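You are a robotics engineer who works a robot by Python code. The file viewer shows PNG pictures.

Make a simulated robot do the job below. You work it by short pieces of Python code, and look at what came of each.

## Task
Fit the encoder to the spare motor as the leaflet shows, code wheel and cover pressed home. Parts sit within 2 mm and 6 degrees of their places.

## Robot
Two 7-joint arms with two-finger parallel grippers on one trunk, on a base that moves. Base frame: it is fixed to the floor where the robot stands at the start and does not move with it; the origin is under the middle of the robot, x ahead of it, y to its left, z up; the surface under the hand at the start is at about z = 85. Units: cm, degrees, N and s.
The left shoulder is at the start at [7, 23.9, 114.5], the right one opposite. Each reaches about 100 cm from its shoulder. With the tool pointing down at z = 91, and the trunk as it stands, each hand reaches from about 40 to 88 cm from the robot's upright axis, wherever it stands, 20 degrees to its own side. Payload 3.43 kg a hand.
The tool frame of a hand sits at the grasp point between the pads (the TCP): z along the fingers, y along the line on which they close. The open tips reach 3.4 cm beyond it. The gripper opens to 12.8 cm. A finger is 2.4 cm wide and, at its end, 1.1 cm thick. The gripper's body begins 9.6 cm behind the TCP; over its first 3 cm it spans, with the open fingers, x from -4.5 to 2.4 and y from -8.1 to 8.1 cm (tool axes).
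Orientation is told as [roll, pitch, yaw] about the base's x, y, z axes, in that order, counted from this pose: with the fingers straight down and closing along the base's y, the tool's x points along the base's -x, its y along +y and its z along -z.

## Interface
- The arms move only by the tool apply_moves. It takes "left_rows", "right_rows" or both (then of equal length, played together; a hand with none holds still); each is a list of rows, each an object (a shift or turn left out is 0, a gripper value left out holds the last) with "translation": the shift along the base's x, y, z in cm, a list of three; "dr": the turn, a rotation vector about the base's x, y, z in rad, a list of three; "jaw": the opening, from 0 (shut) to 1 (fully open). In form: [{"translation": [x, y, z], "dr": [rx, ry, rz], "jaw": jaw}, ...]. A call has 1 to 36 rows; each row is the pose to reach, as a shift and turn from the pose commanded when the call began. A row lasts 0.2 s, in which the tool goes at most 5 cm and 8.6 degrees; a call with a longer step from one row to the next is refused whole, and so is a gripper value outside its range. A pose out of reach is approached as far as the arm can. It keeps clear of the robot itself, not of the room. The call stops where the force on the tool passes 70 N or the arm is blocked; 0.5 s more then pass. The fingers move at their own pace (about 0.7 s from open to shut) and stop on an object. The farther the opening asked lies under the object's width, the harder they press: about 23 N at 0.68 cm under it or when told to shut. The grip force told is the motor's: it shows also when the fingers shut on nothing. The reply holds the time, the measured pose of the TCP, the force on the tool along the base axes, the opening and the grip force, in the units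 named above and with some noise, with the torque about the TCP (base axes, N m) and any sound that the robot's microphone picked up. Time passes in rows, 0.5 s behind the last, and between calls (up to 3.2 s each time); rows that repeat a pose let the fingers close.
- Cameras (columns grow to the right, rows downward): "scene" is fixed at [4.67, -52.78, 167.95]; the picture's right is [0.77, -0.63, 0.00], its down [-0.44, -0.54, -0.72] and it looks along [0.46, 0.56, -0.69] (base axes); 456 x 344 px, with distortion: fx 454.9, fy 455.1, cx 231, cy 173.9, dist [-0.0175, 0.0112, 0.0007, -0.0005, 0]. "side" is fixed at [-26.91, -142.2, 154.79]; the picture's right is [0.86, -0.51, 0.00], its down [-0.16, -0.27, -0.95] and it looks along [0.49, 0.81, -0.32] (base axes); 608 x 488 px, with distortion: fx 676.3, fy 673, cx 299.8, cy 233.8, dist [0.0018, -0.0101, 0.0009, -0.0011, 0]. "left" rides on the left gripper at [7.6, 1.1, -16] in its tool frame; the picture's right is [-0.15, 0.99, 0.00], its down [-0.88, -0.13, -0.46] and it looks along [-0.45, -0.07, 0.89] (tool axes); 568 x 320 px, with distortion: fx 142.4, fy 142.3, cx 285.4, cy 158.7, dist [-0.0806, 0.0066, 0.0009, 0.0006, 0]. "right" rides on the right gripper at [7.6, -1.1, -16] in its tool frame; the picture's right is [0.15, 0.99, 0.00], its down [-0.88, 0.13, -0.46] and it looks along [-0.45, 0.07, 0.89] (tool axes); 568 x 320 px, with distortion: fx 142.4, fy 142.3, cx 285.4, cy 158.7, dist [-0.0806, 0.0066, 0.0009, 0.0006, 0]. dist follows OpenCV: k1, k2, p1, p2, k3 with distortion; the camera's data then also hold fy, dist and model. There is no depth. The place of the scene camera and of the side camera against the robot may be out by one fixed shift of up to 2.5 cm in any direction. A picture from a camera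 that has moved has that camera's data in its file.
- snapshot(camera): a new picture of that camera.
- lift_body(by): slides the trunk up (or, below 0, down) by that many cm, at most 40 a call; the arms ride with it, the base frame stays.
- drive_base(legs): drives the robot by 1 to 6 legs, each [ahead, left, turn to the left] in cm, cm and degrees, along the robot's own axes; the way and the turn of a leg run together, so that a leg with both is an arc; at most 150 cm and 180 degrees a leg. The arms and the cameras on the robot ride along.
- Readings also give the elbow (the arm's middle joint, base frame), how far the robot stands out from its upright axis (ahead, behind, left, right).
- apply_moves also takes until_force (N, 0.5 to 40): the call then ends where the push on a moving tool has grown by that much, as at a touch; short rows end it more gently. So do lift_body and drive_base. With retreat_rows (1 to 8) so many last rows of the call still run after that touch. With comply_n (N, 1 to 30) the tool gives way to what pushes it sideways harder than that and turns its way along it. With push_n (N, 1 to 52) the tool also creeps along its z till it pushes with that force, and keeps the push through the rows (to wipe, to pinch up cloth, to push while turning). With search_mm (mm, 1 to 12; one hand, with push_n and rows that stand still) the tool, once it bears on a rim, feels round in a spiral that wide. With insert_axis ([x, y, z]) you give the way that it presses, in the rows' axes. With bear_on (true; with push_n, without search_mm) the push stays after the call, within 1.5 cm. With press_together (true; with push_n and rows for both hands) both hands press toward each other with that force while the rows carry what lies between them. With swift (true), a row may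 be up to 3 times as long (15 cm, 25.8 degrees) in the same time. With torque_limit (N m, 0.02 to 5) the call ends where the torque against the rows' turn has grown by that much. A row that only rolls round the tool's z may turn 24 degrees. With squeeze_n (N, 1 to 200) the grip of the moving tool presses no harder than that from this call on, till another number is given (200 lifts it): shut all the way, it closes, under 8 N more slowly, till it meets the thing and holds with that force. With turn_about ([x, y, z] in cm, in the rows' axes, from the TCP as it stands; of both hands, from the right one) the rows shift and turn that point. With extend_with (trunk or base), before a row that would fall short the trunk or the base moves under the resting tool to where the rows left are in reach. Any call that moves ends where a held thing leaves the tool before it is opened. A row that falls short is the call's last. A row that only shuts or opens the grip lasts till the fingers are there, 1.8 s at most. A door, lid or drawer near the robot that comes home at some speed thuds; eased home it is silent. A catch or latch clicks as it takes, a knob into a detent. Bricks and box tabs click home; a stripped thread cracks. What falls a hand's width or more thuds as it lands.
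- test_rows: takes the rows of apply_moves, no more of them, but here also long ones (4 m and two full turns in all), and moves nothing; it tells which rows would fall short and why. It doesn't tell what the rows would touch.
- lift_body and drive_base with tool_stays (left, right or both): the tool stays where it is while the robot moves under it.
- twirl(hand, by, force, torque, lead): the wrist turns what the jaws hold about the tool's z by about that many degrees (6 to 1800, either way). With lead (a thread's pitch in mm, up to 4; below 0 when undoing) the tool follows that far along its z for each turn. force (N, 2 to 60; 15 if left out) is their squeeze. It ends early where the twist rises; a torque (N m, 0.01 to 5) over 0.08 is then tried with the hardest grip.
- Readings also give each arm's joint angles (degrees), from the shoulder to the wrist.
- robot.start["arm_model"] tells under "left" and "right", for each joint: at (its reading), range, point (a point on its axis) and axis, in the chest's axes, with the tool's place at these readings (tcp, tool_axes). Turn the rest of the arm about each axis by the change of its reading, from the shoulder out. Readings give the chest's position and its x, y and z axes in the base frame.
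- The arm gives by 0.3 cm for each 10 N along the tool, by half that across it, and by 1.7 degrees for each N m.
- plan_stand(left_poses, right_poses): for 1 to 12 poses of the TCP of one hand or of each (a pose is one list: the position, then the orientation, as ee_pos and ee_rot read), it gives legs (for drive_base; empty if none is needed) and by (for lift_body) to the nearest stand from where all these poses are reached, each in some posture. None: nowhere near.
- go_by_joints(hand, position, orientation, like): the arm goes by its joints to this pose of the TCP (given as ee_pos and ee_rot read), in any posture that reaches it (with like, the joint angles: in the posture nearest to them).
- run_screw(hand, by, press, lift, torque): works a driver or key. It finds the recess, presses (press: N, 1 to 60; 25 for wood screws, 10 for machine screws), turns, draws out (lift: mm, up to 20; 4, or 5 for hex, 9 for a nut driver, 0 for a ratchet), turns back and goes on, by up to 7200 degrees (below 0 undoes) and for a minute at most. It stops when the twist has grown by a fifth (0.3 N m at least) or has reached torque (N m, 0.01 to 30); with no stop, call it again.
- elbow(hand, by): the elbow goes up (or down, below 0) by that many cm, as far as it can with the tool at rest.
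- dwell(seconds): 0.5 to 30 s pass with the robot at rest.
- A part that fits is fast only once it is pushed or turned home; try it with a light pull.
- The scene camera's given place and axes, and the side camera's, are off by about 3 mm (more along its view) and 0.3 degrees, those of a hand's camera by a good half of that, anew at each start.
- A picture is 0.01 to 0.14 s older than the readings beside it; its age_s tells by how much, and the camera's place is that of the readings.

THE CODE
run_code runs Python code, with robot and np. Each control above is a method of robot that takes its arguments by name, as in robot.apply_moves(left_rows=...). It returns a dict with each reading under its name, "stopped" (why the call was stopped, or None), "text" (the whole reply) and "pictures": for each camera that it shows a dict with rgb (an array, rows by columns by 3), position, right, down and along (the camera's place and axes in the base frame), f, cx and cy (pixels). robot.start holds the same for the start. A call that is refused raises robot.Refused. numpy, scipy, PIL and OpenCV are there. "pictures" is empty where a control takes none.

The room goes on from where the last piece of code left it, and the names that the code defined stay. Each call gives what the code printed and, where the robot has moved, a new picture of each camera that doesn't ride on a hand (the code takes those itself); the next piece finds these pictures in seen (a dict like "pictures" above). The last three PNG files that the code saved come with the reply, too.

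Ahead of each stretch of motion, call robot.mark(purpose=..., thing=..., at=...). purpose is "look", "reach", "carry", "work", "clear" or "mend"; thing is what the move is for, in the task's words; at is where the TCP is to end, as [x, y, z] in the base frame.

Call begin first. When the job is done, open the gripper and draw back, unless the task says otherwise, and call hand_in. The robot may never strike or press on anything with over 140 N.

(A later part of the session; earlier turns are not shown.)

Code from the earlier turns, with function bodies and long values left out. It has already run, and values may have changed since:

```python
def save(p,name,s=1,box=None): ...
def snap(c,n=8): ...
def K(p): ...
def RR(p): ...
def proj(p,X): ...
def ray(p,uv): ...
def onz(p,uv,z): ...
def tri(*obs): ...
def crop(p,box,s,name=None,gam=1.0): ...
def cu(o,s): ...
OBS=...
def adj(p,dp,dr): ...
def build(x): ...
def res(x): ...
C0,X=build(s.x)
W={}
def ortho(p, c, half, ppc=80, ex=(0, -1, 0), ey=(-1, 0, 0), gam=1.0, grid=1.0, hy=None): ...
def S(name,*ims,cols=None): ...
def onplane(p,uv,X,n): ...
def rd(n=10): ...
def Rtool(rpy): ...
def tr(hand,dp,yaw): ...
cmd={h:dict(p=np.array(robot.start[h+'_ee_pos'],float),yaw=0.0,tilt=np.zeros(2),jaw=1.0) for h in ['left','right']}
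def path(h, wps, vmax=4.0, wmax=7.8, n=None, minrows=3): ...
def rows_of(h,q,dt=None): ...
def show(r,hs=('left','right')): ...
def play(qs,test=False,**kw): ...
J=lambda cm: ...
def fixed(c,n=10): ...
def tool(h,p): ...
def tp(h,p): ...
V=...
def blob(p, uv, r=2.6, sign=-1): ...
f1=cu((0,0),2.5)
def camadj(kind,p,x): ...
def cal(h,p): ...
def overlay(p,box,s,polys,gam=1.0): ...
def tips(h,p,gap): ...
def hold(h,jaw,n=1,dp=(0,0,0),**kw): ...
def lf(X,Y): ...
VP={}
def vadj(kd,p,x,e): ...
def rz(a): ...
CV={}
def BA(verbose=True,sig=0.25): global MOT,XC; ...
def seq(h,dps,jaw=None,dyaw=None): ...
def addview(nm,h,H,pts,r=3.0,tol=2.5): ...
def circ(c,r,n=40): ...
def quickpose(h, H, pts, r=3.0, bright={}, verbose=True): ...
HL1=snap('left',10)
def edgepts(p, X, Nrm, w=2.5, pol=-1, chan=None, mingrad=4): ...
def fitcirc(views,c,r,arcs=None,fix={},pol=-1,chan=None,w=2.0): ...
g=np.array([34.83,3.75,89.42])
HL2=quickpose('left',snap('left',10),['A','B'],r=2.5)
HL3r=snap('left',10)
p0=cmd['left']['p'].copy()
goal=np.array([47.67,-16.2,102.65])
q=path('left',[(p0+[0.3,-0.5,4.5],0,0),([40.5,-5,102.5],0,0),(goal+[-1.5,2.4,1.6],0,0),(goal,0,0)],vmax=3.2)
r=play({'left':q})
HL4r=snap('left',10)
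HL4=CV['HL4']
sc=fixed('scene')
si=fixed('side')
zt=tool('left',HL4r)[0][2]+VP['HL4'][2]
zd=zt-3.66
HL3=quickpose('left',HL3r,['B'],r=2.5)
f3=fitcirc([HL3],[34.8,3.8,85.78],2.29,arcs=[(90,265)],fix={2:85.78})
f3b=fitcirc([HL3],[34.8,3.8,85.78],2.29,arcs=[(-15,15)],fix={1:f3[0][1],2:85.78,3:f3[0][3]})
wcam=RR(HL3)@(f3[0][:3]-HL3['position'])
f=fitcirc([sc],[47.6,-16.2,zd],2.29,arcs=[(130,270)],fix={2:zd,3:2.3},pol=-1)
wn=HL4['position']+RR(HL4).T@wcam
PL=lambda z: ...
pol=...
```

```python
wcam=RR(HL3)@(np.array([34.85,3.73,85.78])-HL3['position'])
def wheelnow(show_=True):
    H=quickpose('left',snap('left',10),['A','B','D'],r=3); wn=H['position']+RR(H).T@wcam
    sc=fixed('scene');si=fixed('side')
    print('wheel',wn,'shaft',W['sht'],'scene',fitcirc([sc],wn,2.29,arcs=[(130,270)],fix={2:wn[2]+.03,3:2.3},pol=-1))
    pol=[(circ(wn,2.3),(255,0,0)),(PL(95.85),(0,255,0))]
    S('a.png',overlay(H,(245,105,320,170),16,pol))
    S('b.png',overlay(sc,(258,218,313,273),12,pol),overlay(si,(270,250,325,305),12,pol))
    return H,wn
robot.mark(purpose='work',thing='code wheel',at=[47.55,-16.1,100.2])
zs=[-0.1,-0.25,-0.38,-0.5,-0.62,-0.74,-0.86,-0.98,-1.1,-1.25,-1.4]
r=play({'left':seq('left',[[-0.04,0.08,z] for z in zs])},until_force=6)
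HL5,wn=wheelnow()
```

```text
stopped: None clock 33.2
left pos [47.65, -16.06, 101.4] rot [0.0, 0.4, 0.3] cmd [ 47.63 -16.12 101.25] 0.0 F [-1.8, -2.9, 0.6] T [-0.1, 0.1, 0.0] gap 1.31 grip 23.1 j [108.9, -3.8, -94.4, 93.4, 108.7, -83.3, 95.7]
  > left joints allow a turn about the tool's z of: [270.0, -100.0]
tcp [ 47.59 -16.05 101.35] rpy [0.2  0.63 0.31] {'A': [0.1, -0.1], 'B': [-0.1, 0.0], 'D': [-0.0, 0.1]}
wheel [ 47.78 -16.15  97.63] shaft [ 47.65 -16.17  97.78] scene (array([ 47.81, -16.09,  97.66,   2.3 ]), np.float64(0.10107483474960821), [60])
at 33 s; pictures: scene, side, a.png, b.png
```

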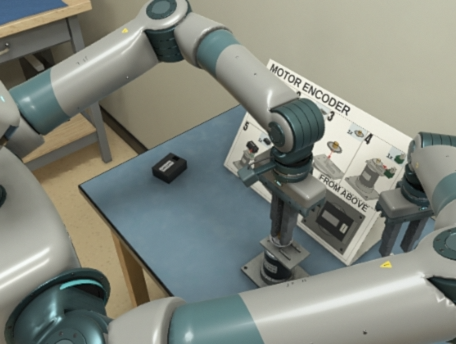

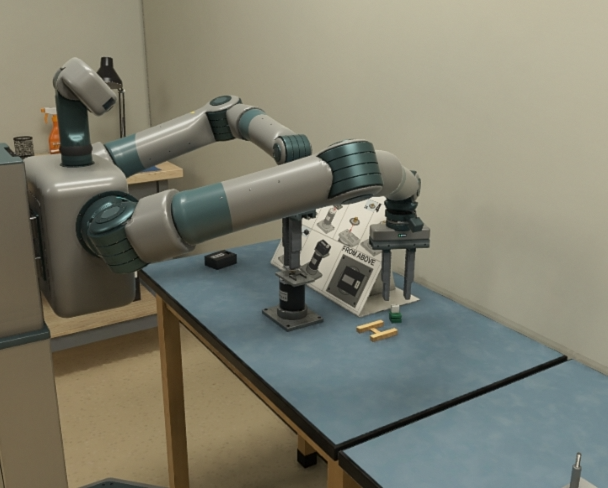

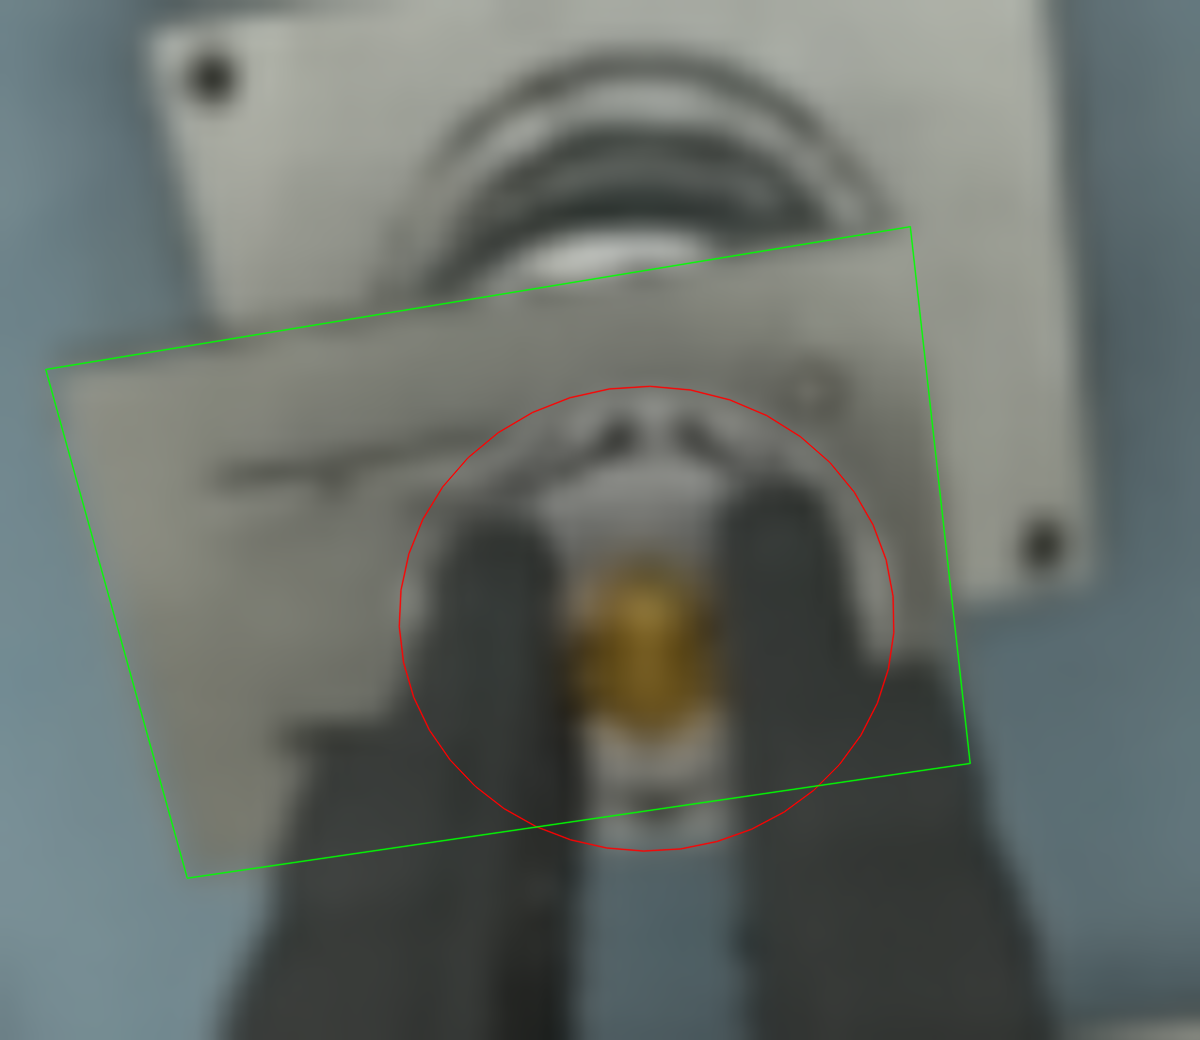

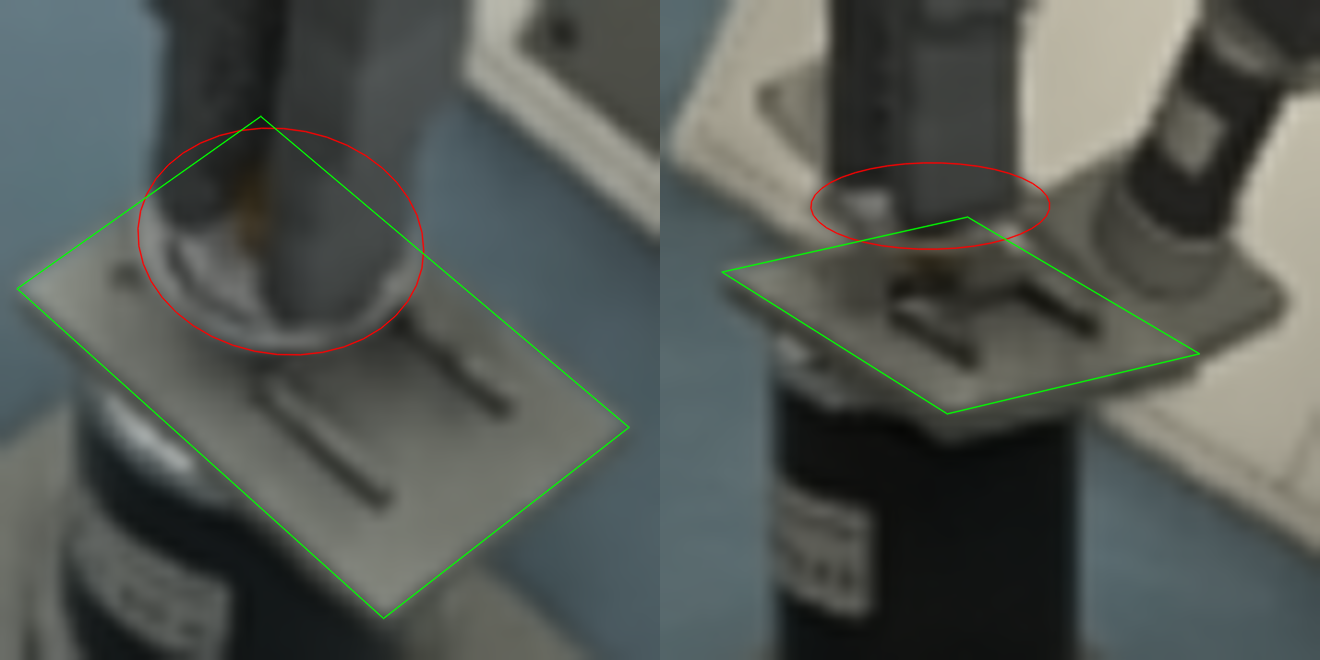

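```python
zs=-0.12*np.arange(1,15)
r=play({'left':seq('left',[[-0.08,-0.07,z] for z in zs])},until_force=12)
HL6,wn=wheelnow()
```

```text
stopped: stopped in row 12 (left hand): the force on the tool changed by as much as was asked; the commanded pose now lies on the row's line, as far along as the tool got clock 36.1
left pos [47.62, -16.17, 100.73] rot [0.1, 0.2, 0.4] cmd [ 47.62 -16.17 100.73] 0.0 F [-0.7, 1.5, 2.3] T [-0.01, 0.01, 0.03] gap 1.31 grip 22.8 j [108.4, -4.1, -94.8, 93.6, 108.0, -83.1, 96.2]
  > left joints allow a turn about the tool's z of: [270.0, -100.0]
  > heard: snap
  > stopped in row 12 (left hand): the force on the tool changed by as much as was asked; the commanded pose now lies on the row's line, as far along as the tool got
tcp [ 47.53 -16.09 100.69] rpy [0.27 0.29 0.31] {'A': [0.1, -0.0], 'B': [-0.0, -0.0], 'D': [0.0, 0.0]}
wheel [ 47.74 -16.19  96.97] shaft [ 47.65 -16.17  97.78] scene (array([ 47.75, -16.12,  97.  ,   2.3 ]), np.float64(0.13209098813652484), [56])
at 36 s; pictures: scene, side, a.png, b.png
```

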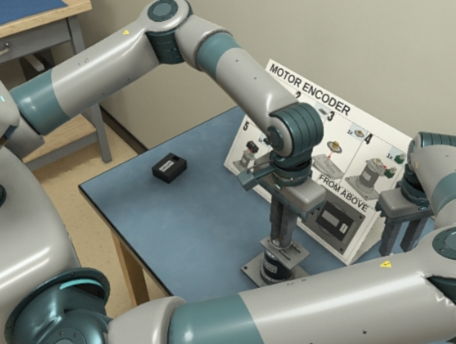

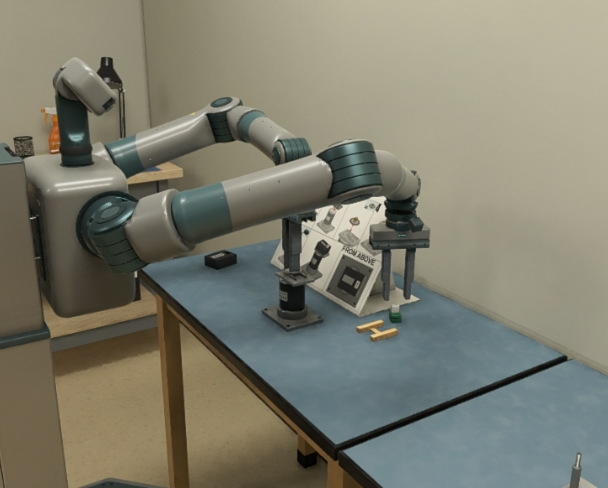

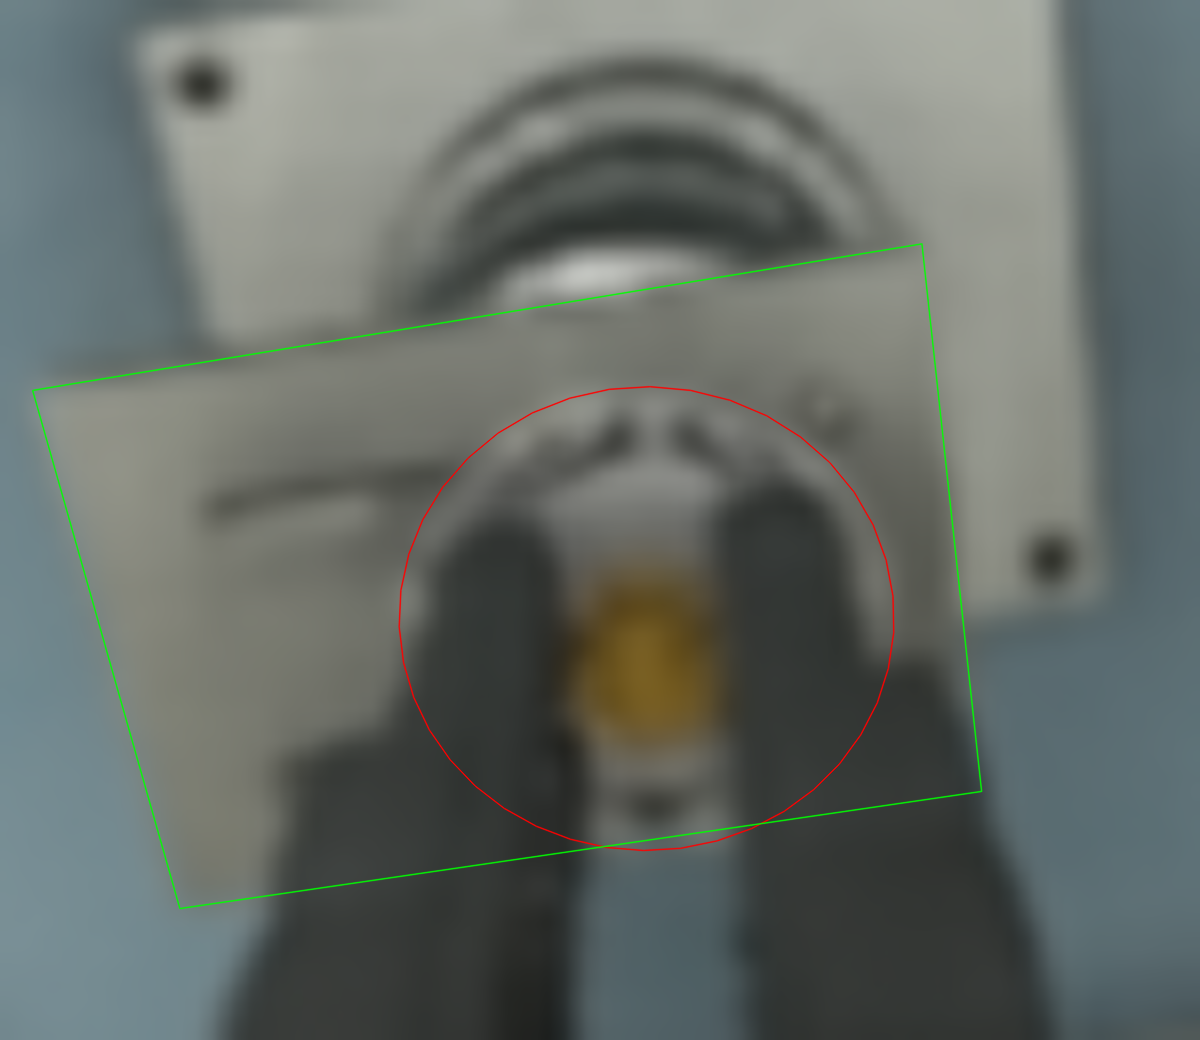

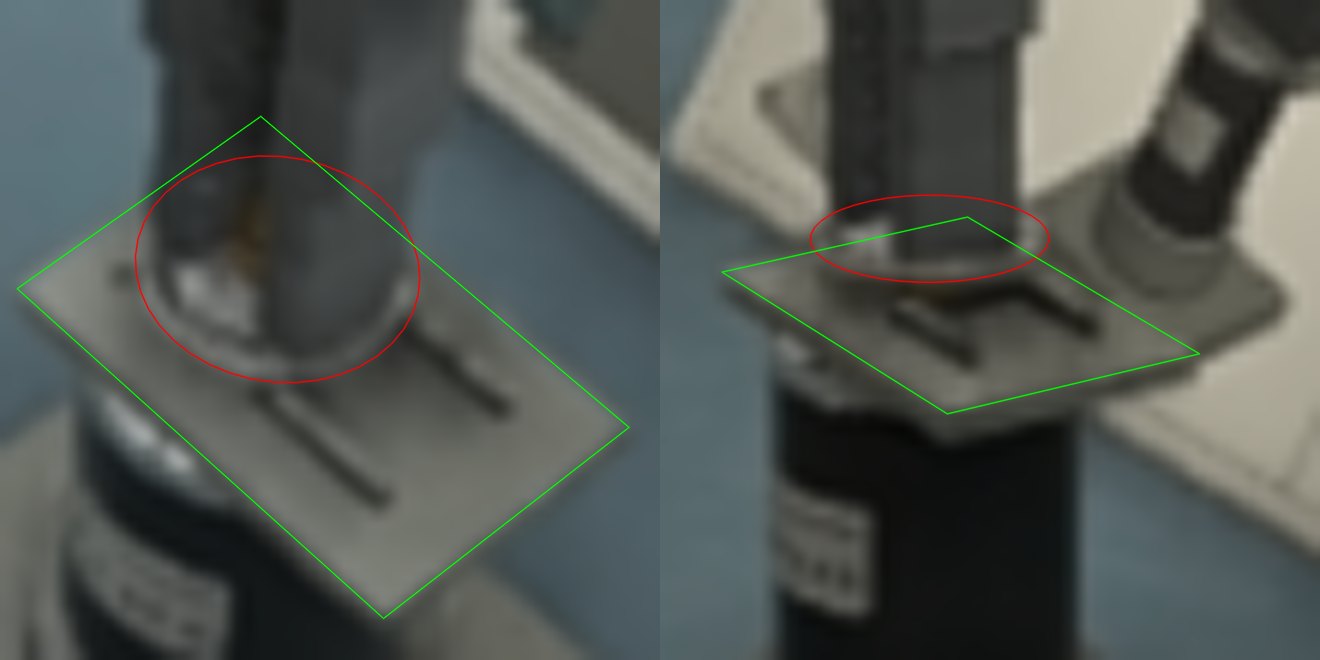

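```python
r=play({'left':seq('left',[[0,0,z] for z in 0.06*np.arange(1,7)])},until_force=3)
HS1r=snap('right',10); print(tp('right',HS1r)); HS1=cal('right',HS1r)
def ax(yaw): a=np.radians(yaw); return np.array([np.cos(a),np.sin(a),0]),np.array([-np.sin(a),np.cos(a),0])
e1,e2=ax(-24.5)  # e1 along the connector's long side, -e2 toward the slot
c=np.array([67.72,-29.55,0])
S('a.png',ortho(HS1,c+[0,0,88.6],2.6,120,-e1,e2,grid=.5),ortho(HS1,c+[0,0,86.8],2.6,120,-e1,e2,grid=.5),ortho(HS1,c+[0,0,85.05],2.6,120,-e1,e2,grid=.5),overlay(HS1,(260,115,312,167),12,tips('right',HS1r,3.8)),cols=2)
e1c,e2c=ax(16)
S('b.png',ortho(C0['scene'],[47.3,24.7,87.6],4.8,70,-e2c,-e1c,gam=.6),ortho(CV['HL1'],[47.3,24.7,87.6],4.8,70,-e2c,-e1c,gam=.6))
```

```text
stopped: stopped in row 6 (left hand): the force on the tool changed by as much as was asked; the commanded pose now lies on the row's line, as far along as the tool got clock 37.7
left pos [47.61, -16.16, 100.73] rot [0.0, 0.1, 0.0] cmd [ 47.61 -16.16 100.73] 0.0 F [1.4, 0.3, 0.1] T [-0.03, -0.11, 0.02] gap 1.31 grip 23.3 j [108.4, -4.0, -94.7, 93.9, 107.9, -83.1, 96.0]
  > left joints allow a turn about the tool's z of: [270.0, -100.0]
  > stopped in row 6 (left hand): the force on the tool changed by as much as was asked; the commanded pose now lies on the row's line, as far along as the tool got
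(array([ 67.6 , -29.93,  94.01]), array([-0.11, -0.05, 65.51]))
at 38 s; pictures: scene, side, a.png, b.png
```

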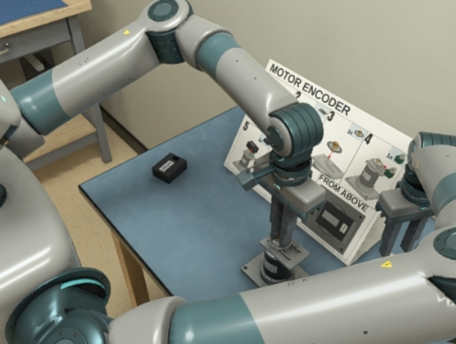

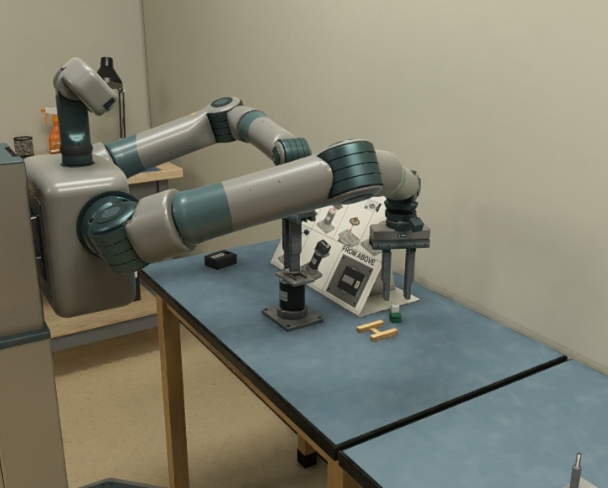

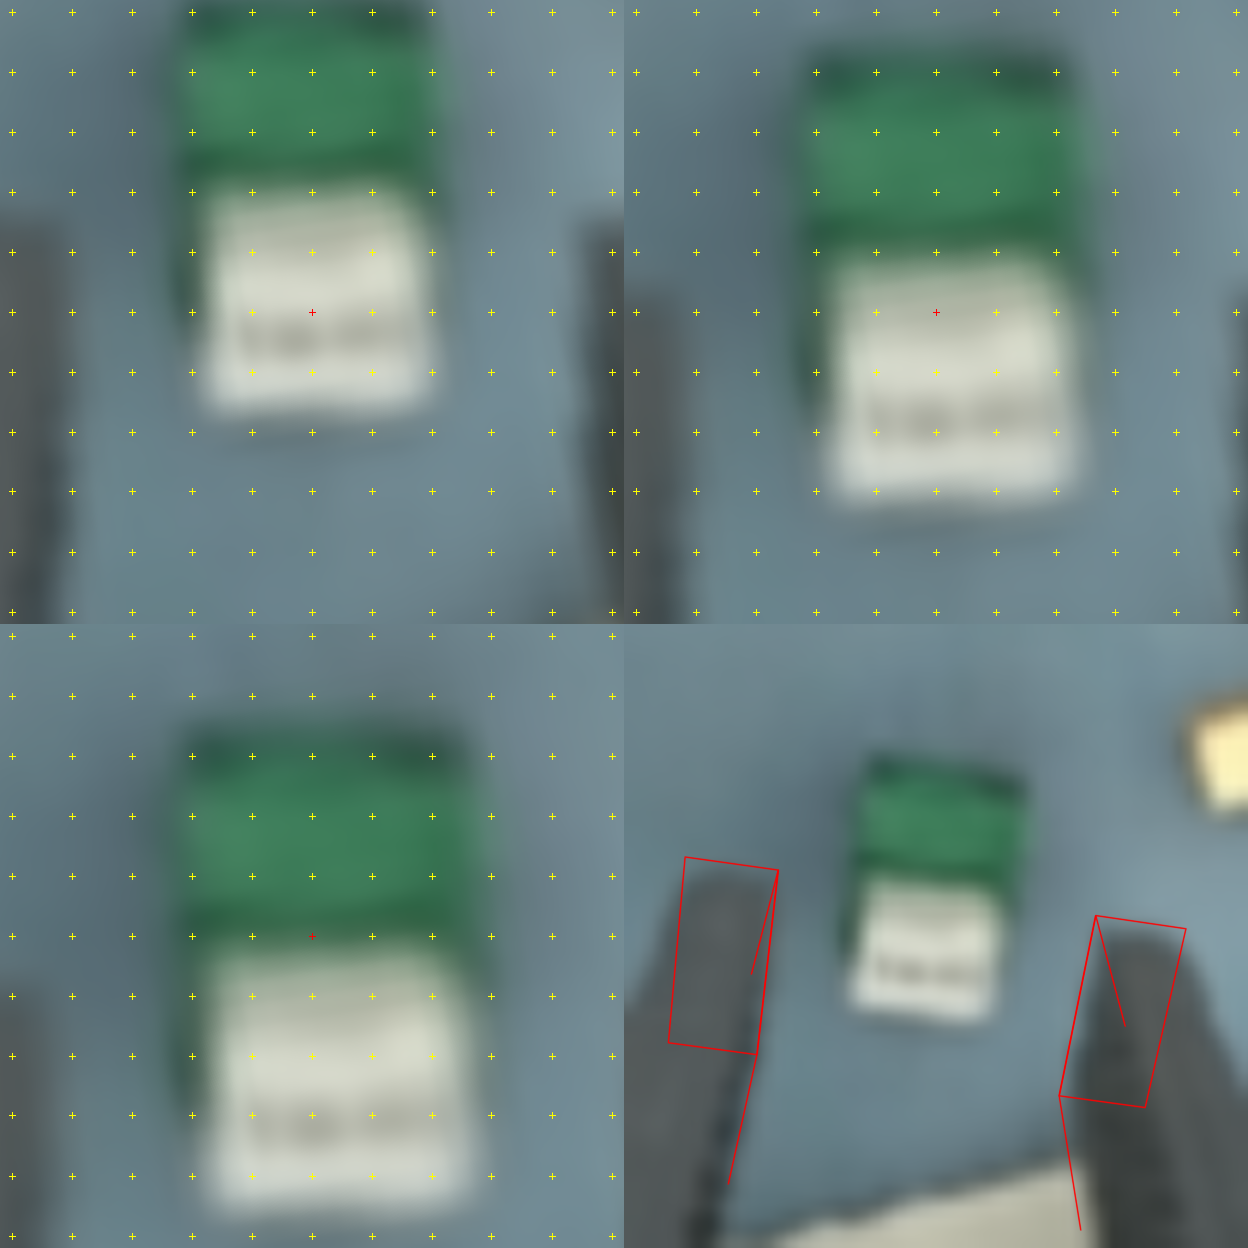

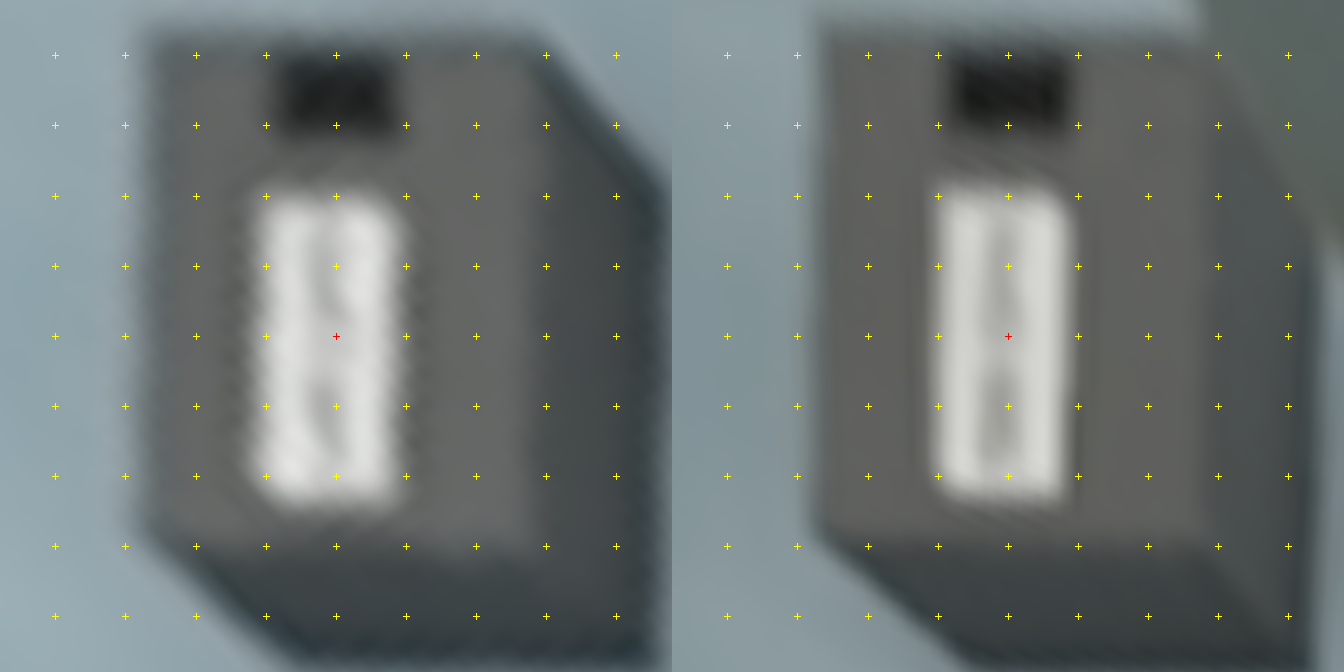

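```python
p0=cmd['left']['p'].copy()
robot.mark(purpose='clear',thing='code wheel',at=list(map(float,p0+[0,0,3.2])))
r=play({'left':seq('left',[[0,0,0],[0,0,0.4],[0,0,1.7],[0,0,3.2]],jaw=J(2.8))})
ql=path('left',[([47.3,-6,106],3,J(4.5)),([47.6,17,102],13,J(7.6)),([47.94,24.8,93.0],15.4,J(7.6))],vmax=4.2)
N=len(ql)
pr=cmd['right']['p']
qr=path('right',[(pr+[0.07,0.24,-3.55],-294.5,J(3.0))],n=7)
qr=np.vstack([np.repeat(np.r_[pr,cmd['right']['yaw'],cmd['right']['jaw']][None],N-7,0),qr])
play({'left':ql,'right':qr},test=True)
robot.mark(purpose='reach',thing='encoder sensor',at=list(map(float,qr[-1,:3])))
r=play({'left':ql,'right':qr})
HS2r=snap('right',10);HC1r=snap('left',10);print(tp('right',HS2r),tp('left',HC1r))
sc=fixed('scene');si=fixed('side'); scW,siW=sc,si
S('a.png',overlay(cal('right',HS2r),(255,110,320,175),10,tips('right',HS2r,3.0)),overlay(cal('left',HC1r),(245,100,325,180),8,tips('left',HC1r,7.6)))
S('b.png',crop(sc,(255,220,310,275),12),crop(si,(268,250,323,305),12),crop(si,(368,275,423,330),12),cols=2)
```

```text
stopped: None clock 39.4
left pos [47.54, -16.0, 103.91] rot [0.0, 0.2, 0.0] cmd [ 47.61 -16.16 103.93] 0.0 F [0.1, -0.3, 0.9] T [0.0, 0.01, -0.01] gap 2.8 grip 0.1 j [110.4, -3.9, -92.3, 92.2, 110.1, -85.7, 94.8]
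  > left joints allow a turn about the tool's z of: [270.0, -100.0]
every row is in reach
stopped: None clock 43.4
left pos [47.77, 24.9, 93.09] rot [0.0, -0.1, 15.2] cmd [47.94 24.8  93.  ] 15.4 F [-0.2, 0.4, -0.4] T [0.02, 0.03, -0.03] gap 7.61 grip 0.1 j [102.8, 52.7, -102.2, 127.7, 94.6, -83.8, 89.2]
right pos [67.61, -29.71, 90.51] rot [0.1, -0.1, 65.5] cmd [ 67.62 -29.66  90.45] -294.5 F [-0.3, 0.0, -0.6] T [0.0, 0.0, 0.01] gap 3.11 grip 0.1 j [111.8, 36.9, -128.0, 86.7, -69.9, 67.5, 154.5]
  > left joints allow a turn about the tool's z of: [260.0, -80.0]
  > right joints allow a turn about the tool's z of: [20.0, -330.0]
(array([ 67.71, -29.51,  90.41]), array([ 0.04, -0.1 , 65.51])) (array([47.77, 24.94, 93.06]), array([ 0.2 ,  0.04, 15.26]))
at 43 s; pictures: scene, side, a.png, b.png
```

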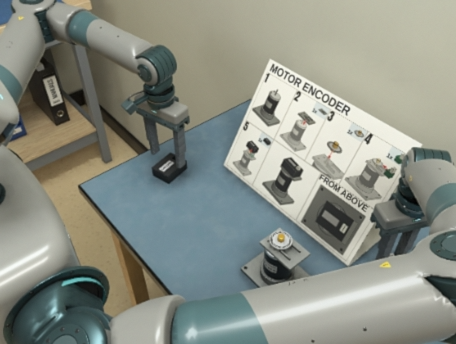

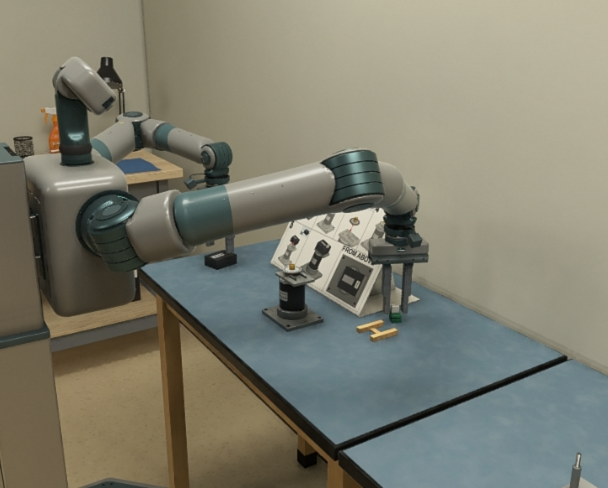

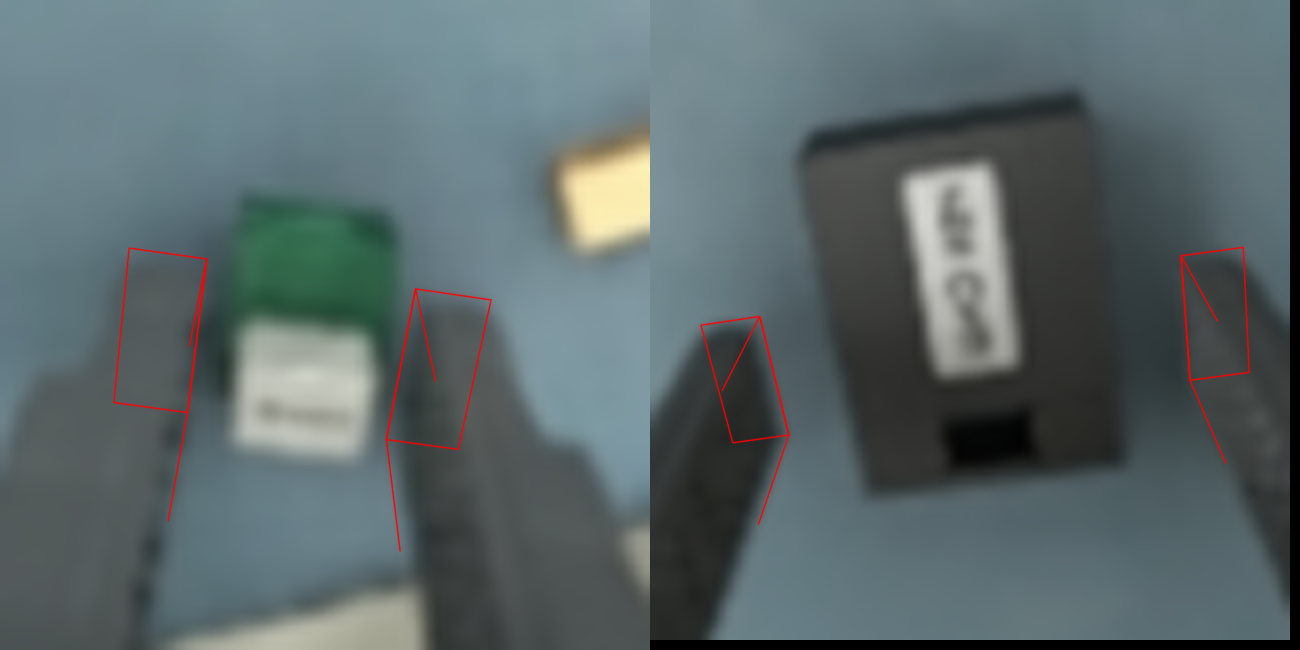

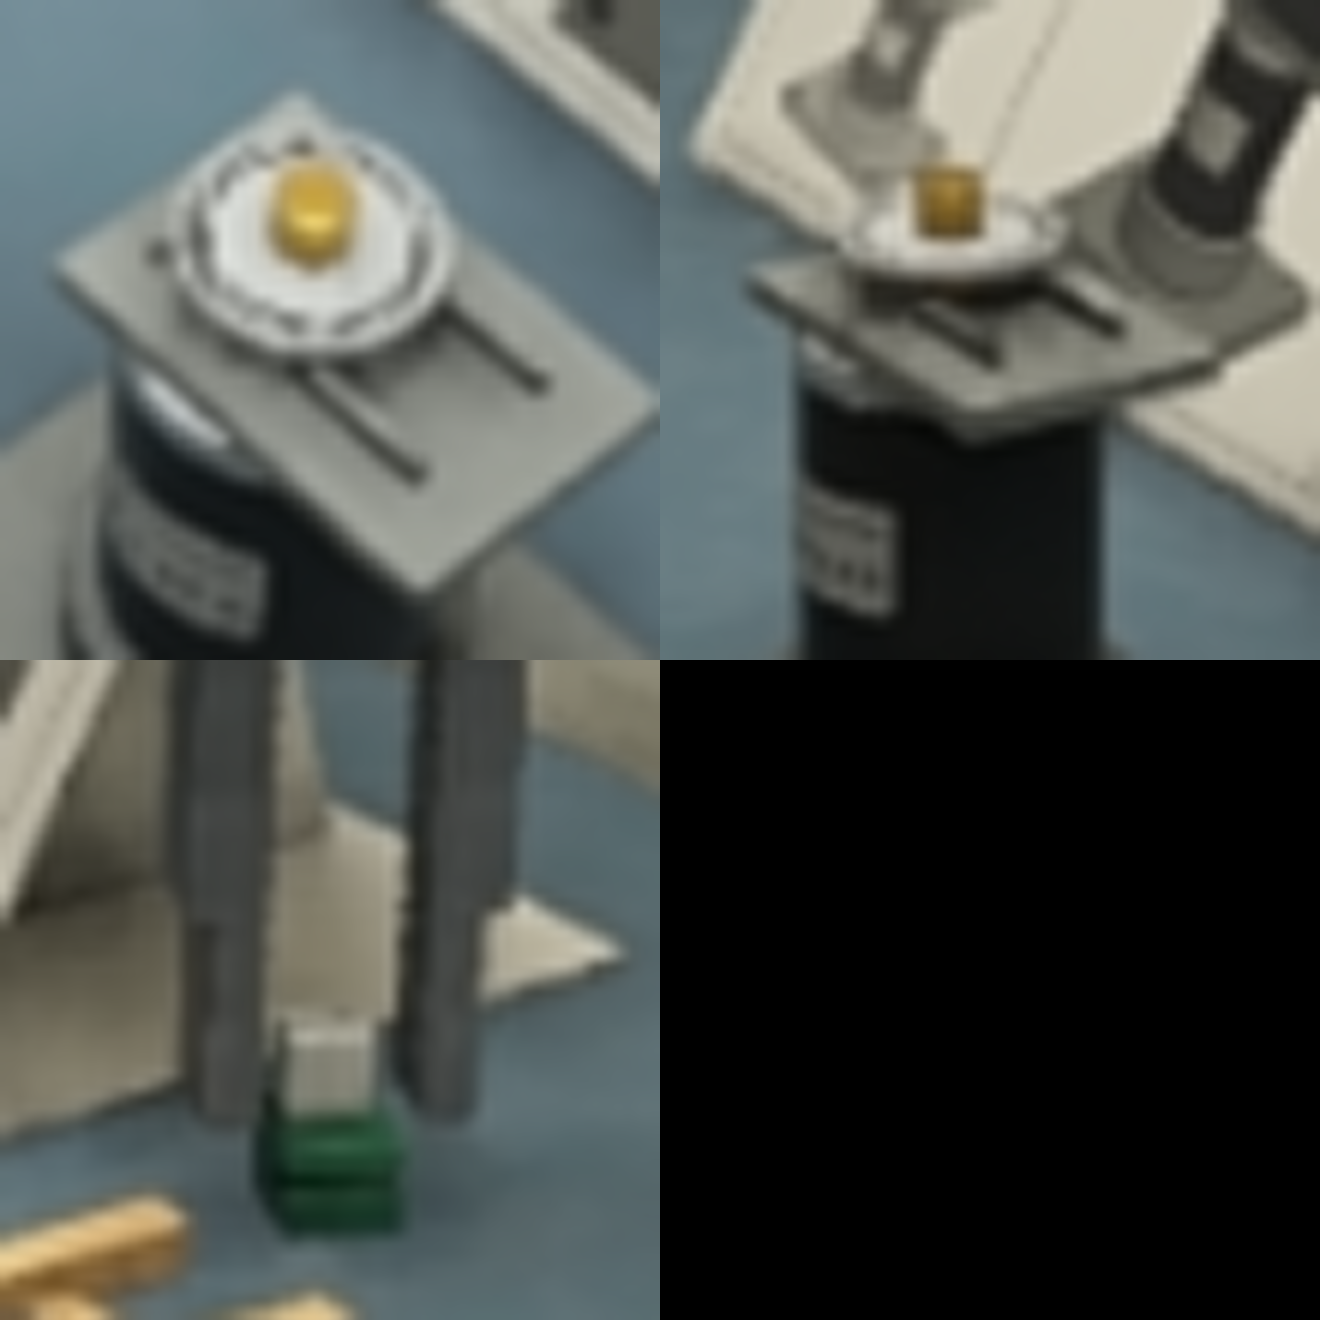

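```python
print(fitcirc([sc,si],[47.65,-16.17,97.0],2.29,arcs=[(180,400),(170,320)]))
print(fitcirc([sc],[47.65,-16.17,97.0],2.29,arcs=[(180,400)],fix={0:MOT[0],1:MOT[1]}))
cc=np.array([W['conn'][0],W['conn'][1],0]); print(W['conn'])
fr=cc-2.0*e2
ex,ey=ax(MOT[2])
S('a.png',ortho(C0['side'],fr+[0,0,86.5],2.5,120,e1,(0,0,-1),gam=.6,grid=.5),ortho(CV['H2'],cc-1.15*e1-0.7*e2+[0,0,86.5],2.5,120,-e2,(0,0,-1),gam=.6,grid=.5),
 ortho(sc,np.array([MOT[0],MOT[1],95.85])-3*ey,2.5,120,-ey,-ex,grid=.5),ortho(sc,np.array([MOT[0],MOT[1],96.15])-3*ey,2.5,120,-ey,-ex,grid=.5),cols=2)
pc=np.array([(W['h1'][0]+W['h2'][0])/2+0.03,(W['h1'][1]+W['h2'][1])/2-1.9,86.6])
S('b.png',ortho(CV['H2'],pc-2.5*ey+[0,0,.3],3.2,110,-ey,-ex,grid=.5),ortho(CV['H1'],pc-2.5*ey+[0,0,.3],3.2,110,-ey,-ex,grid=.5))
```

```text
(array([ 47.7 , -16.09,  97.09,   2.32]), np.float64(0.14447962014838958), [60, 60])
(array([ 47.65, -16.17,  97.2 ,   2.31]), np.float64(0.13750273514338746), [60])
[ 67.72 -29.53  88.59]
at 43 s; pictures: a.png, b.png
```

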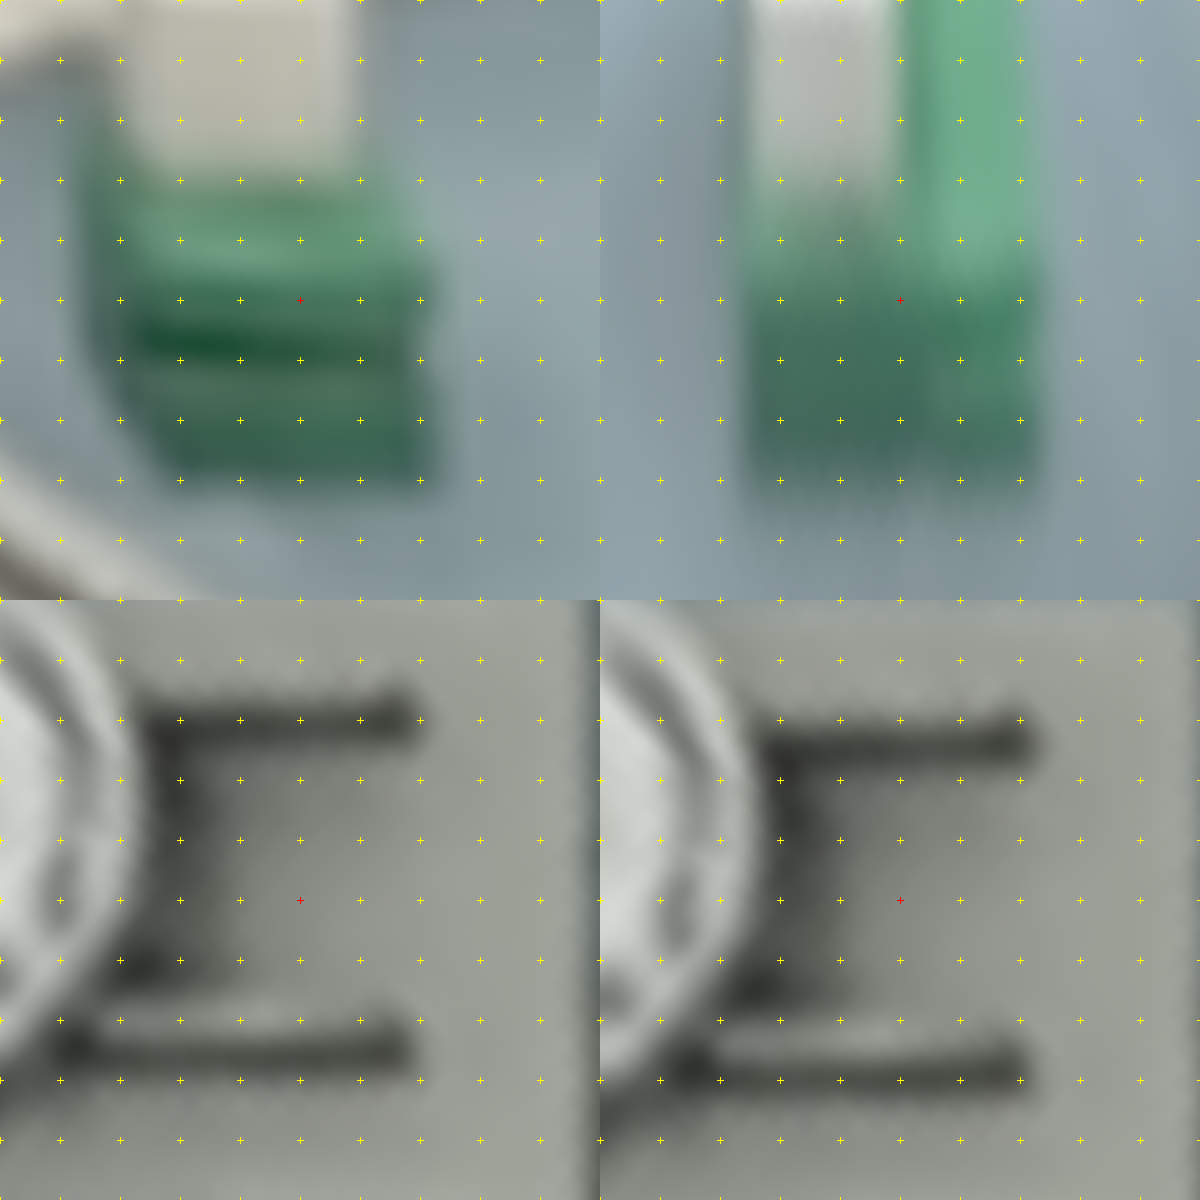

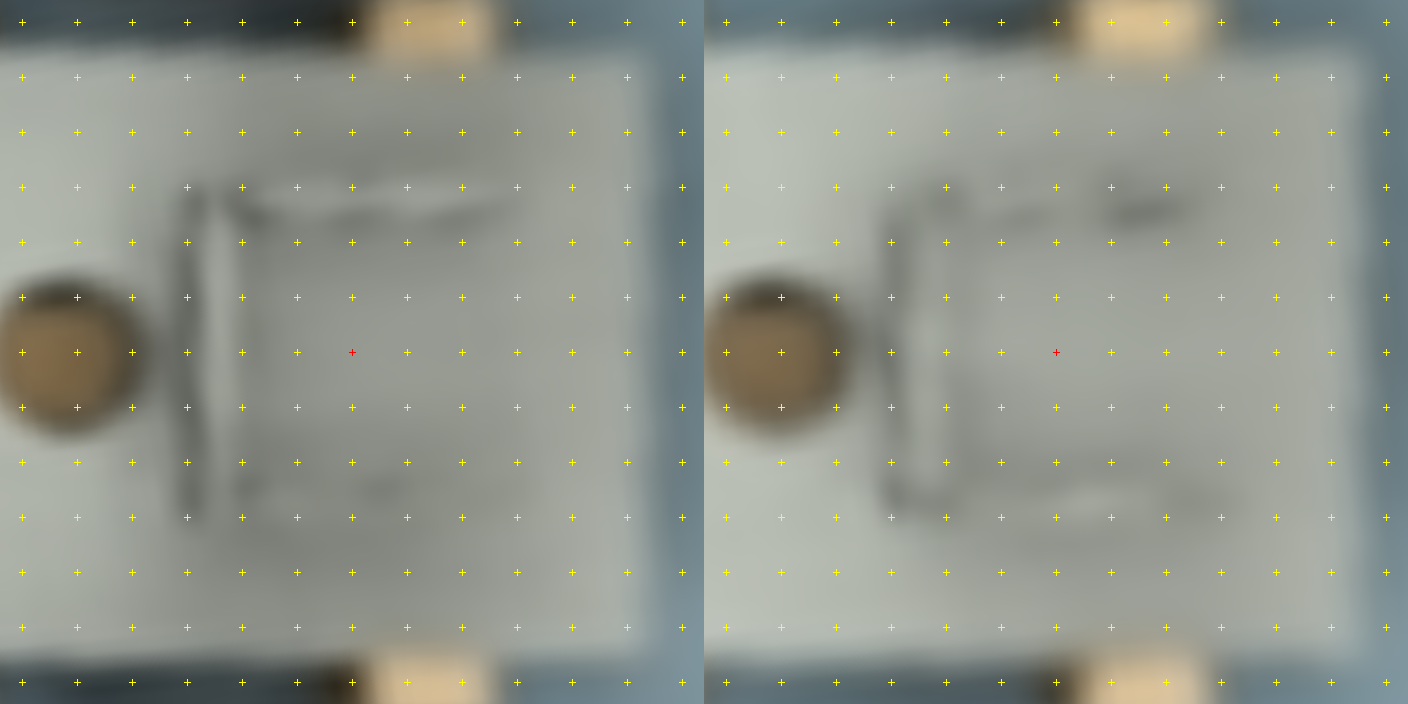

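```python
robot.mark(purpose='reach',thing='encoder sensor',at=list(map(float,cmd['right']['p'])))
r=hold('right',0.0,1)
HS3r=snap('right',12); HS3=cal('right',HS3r); t,Rt=tool('right',HS3r); print(tp('right',HS3r))
tx,ty=Rt[:,0],Rt[:,1]
S('a.png',*[ortho(HS3,t+Rt@[0,0,d],2.6,120,ty,-tx,grid=.5) for d in (1.85,3.7,5.43)],overlay(HS3,(260,115,312,167),12,tips('right',HS3r,1.8)),cols=2)
```

```text
stopped: None clock 44.0
right pos [67.7, -29.62, 90.46] rot [0.1, -0.1, 65.5] cmd [ 67.62 -29.66  90.45] -294.5 F [0.5, -0.1, 1.2] T [-0.03, -0.03, -0.04] gap 1.67 grip 22.8 j [111.8, 37.0, -128.0, 86.8, -69.9, 67.5, 154.5]
  > right joints allow a turn about the tool's z of: [20.0, -330.0]
(array([ 67.65, -29.5 ,  90.43]), array([ 0.09, -0.08, 65.51]))
at 44 s; pictures: scene, side, a.png
```

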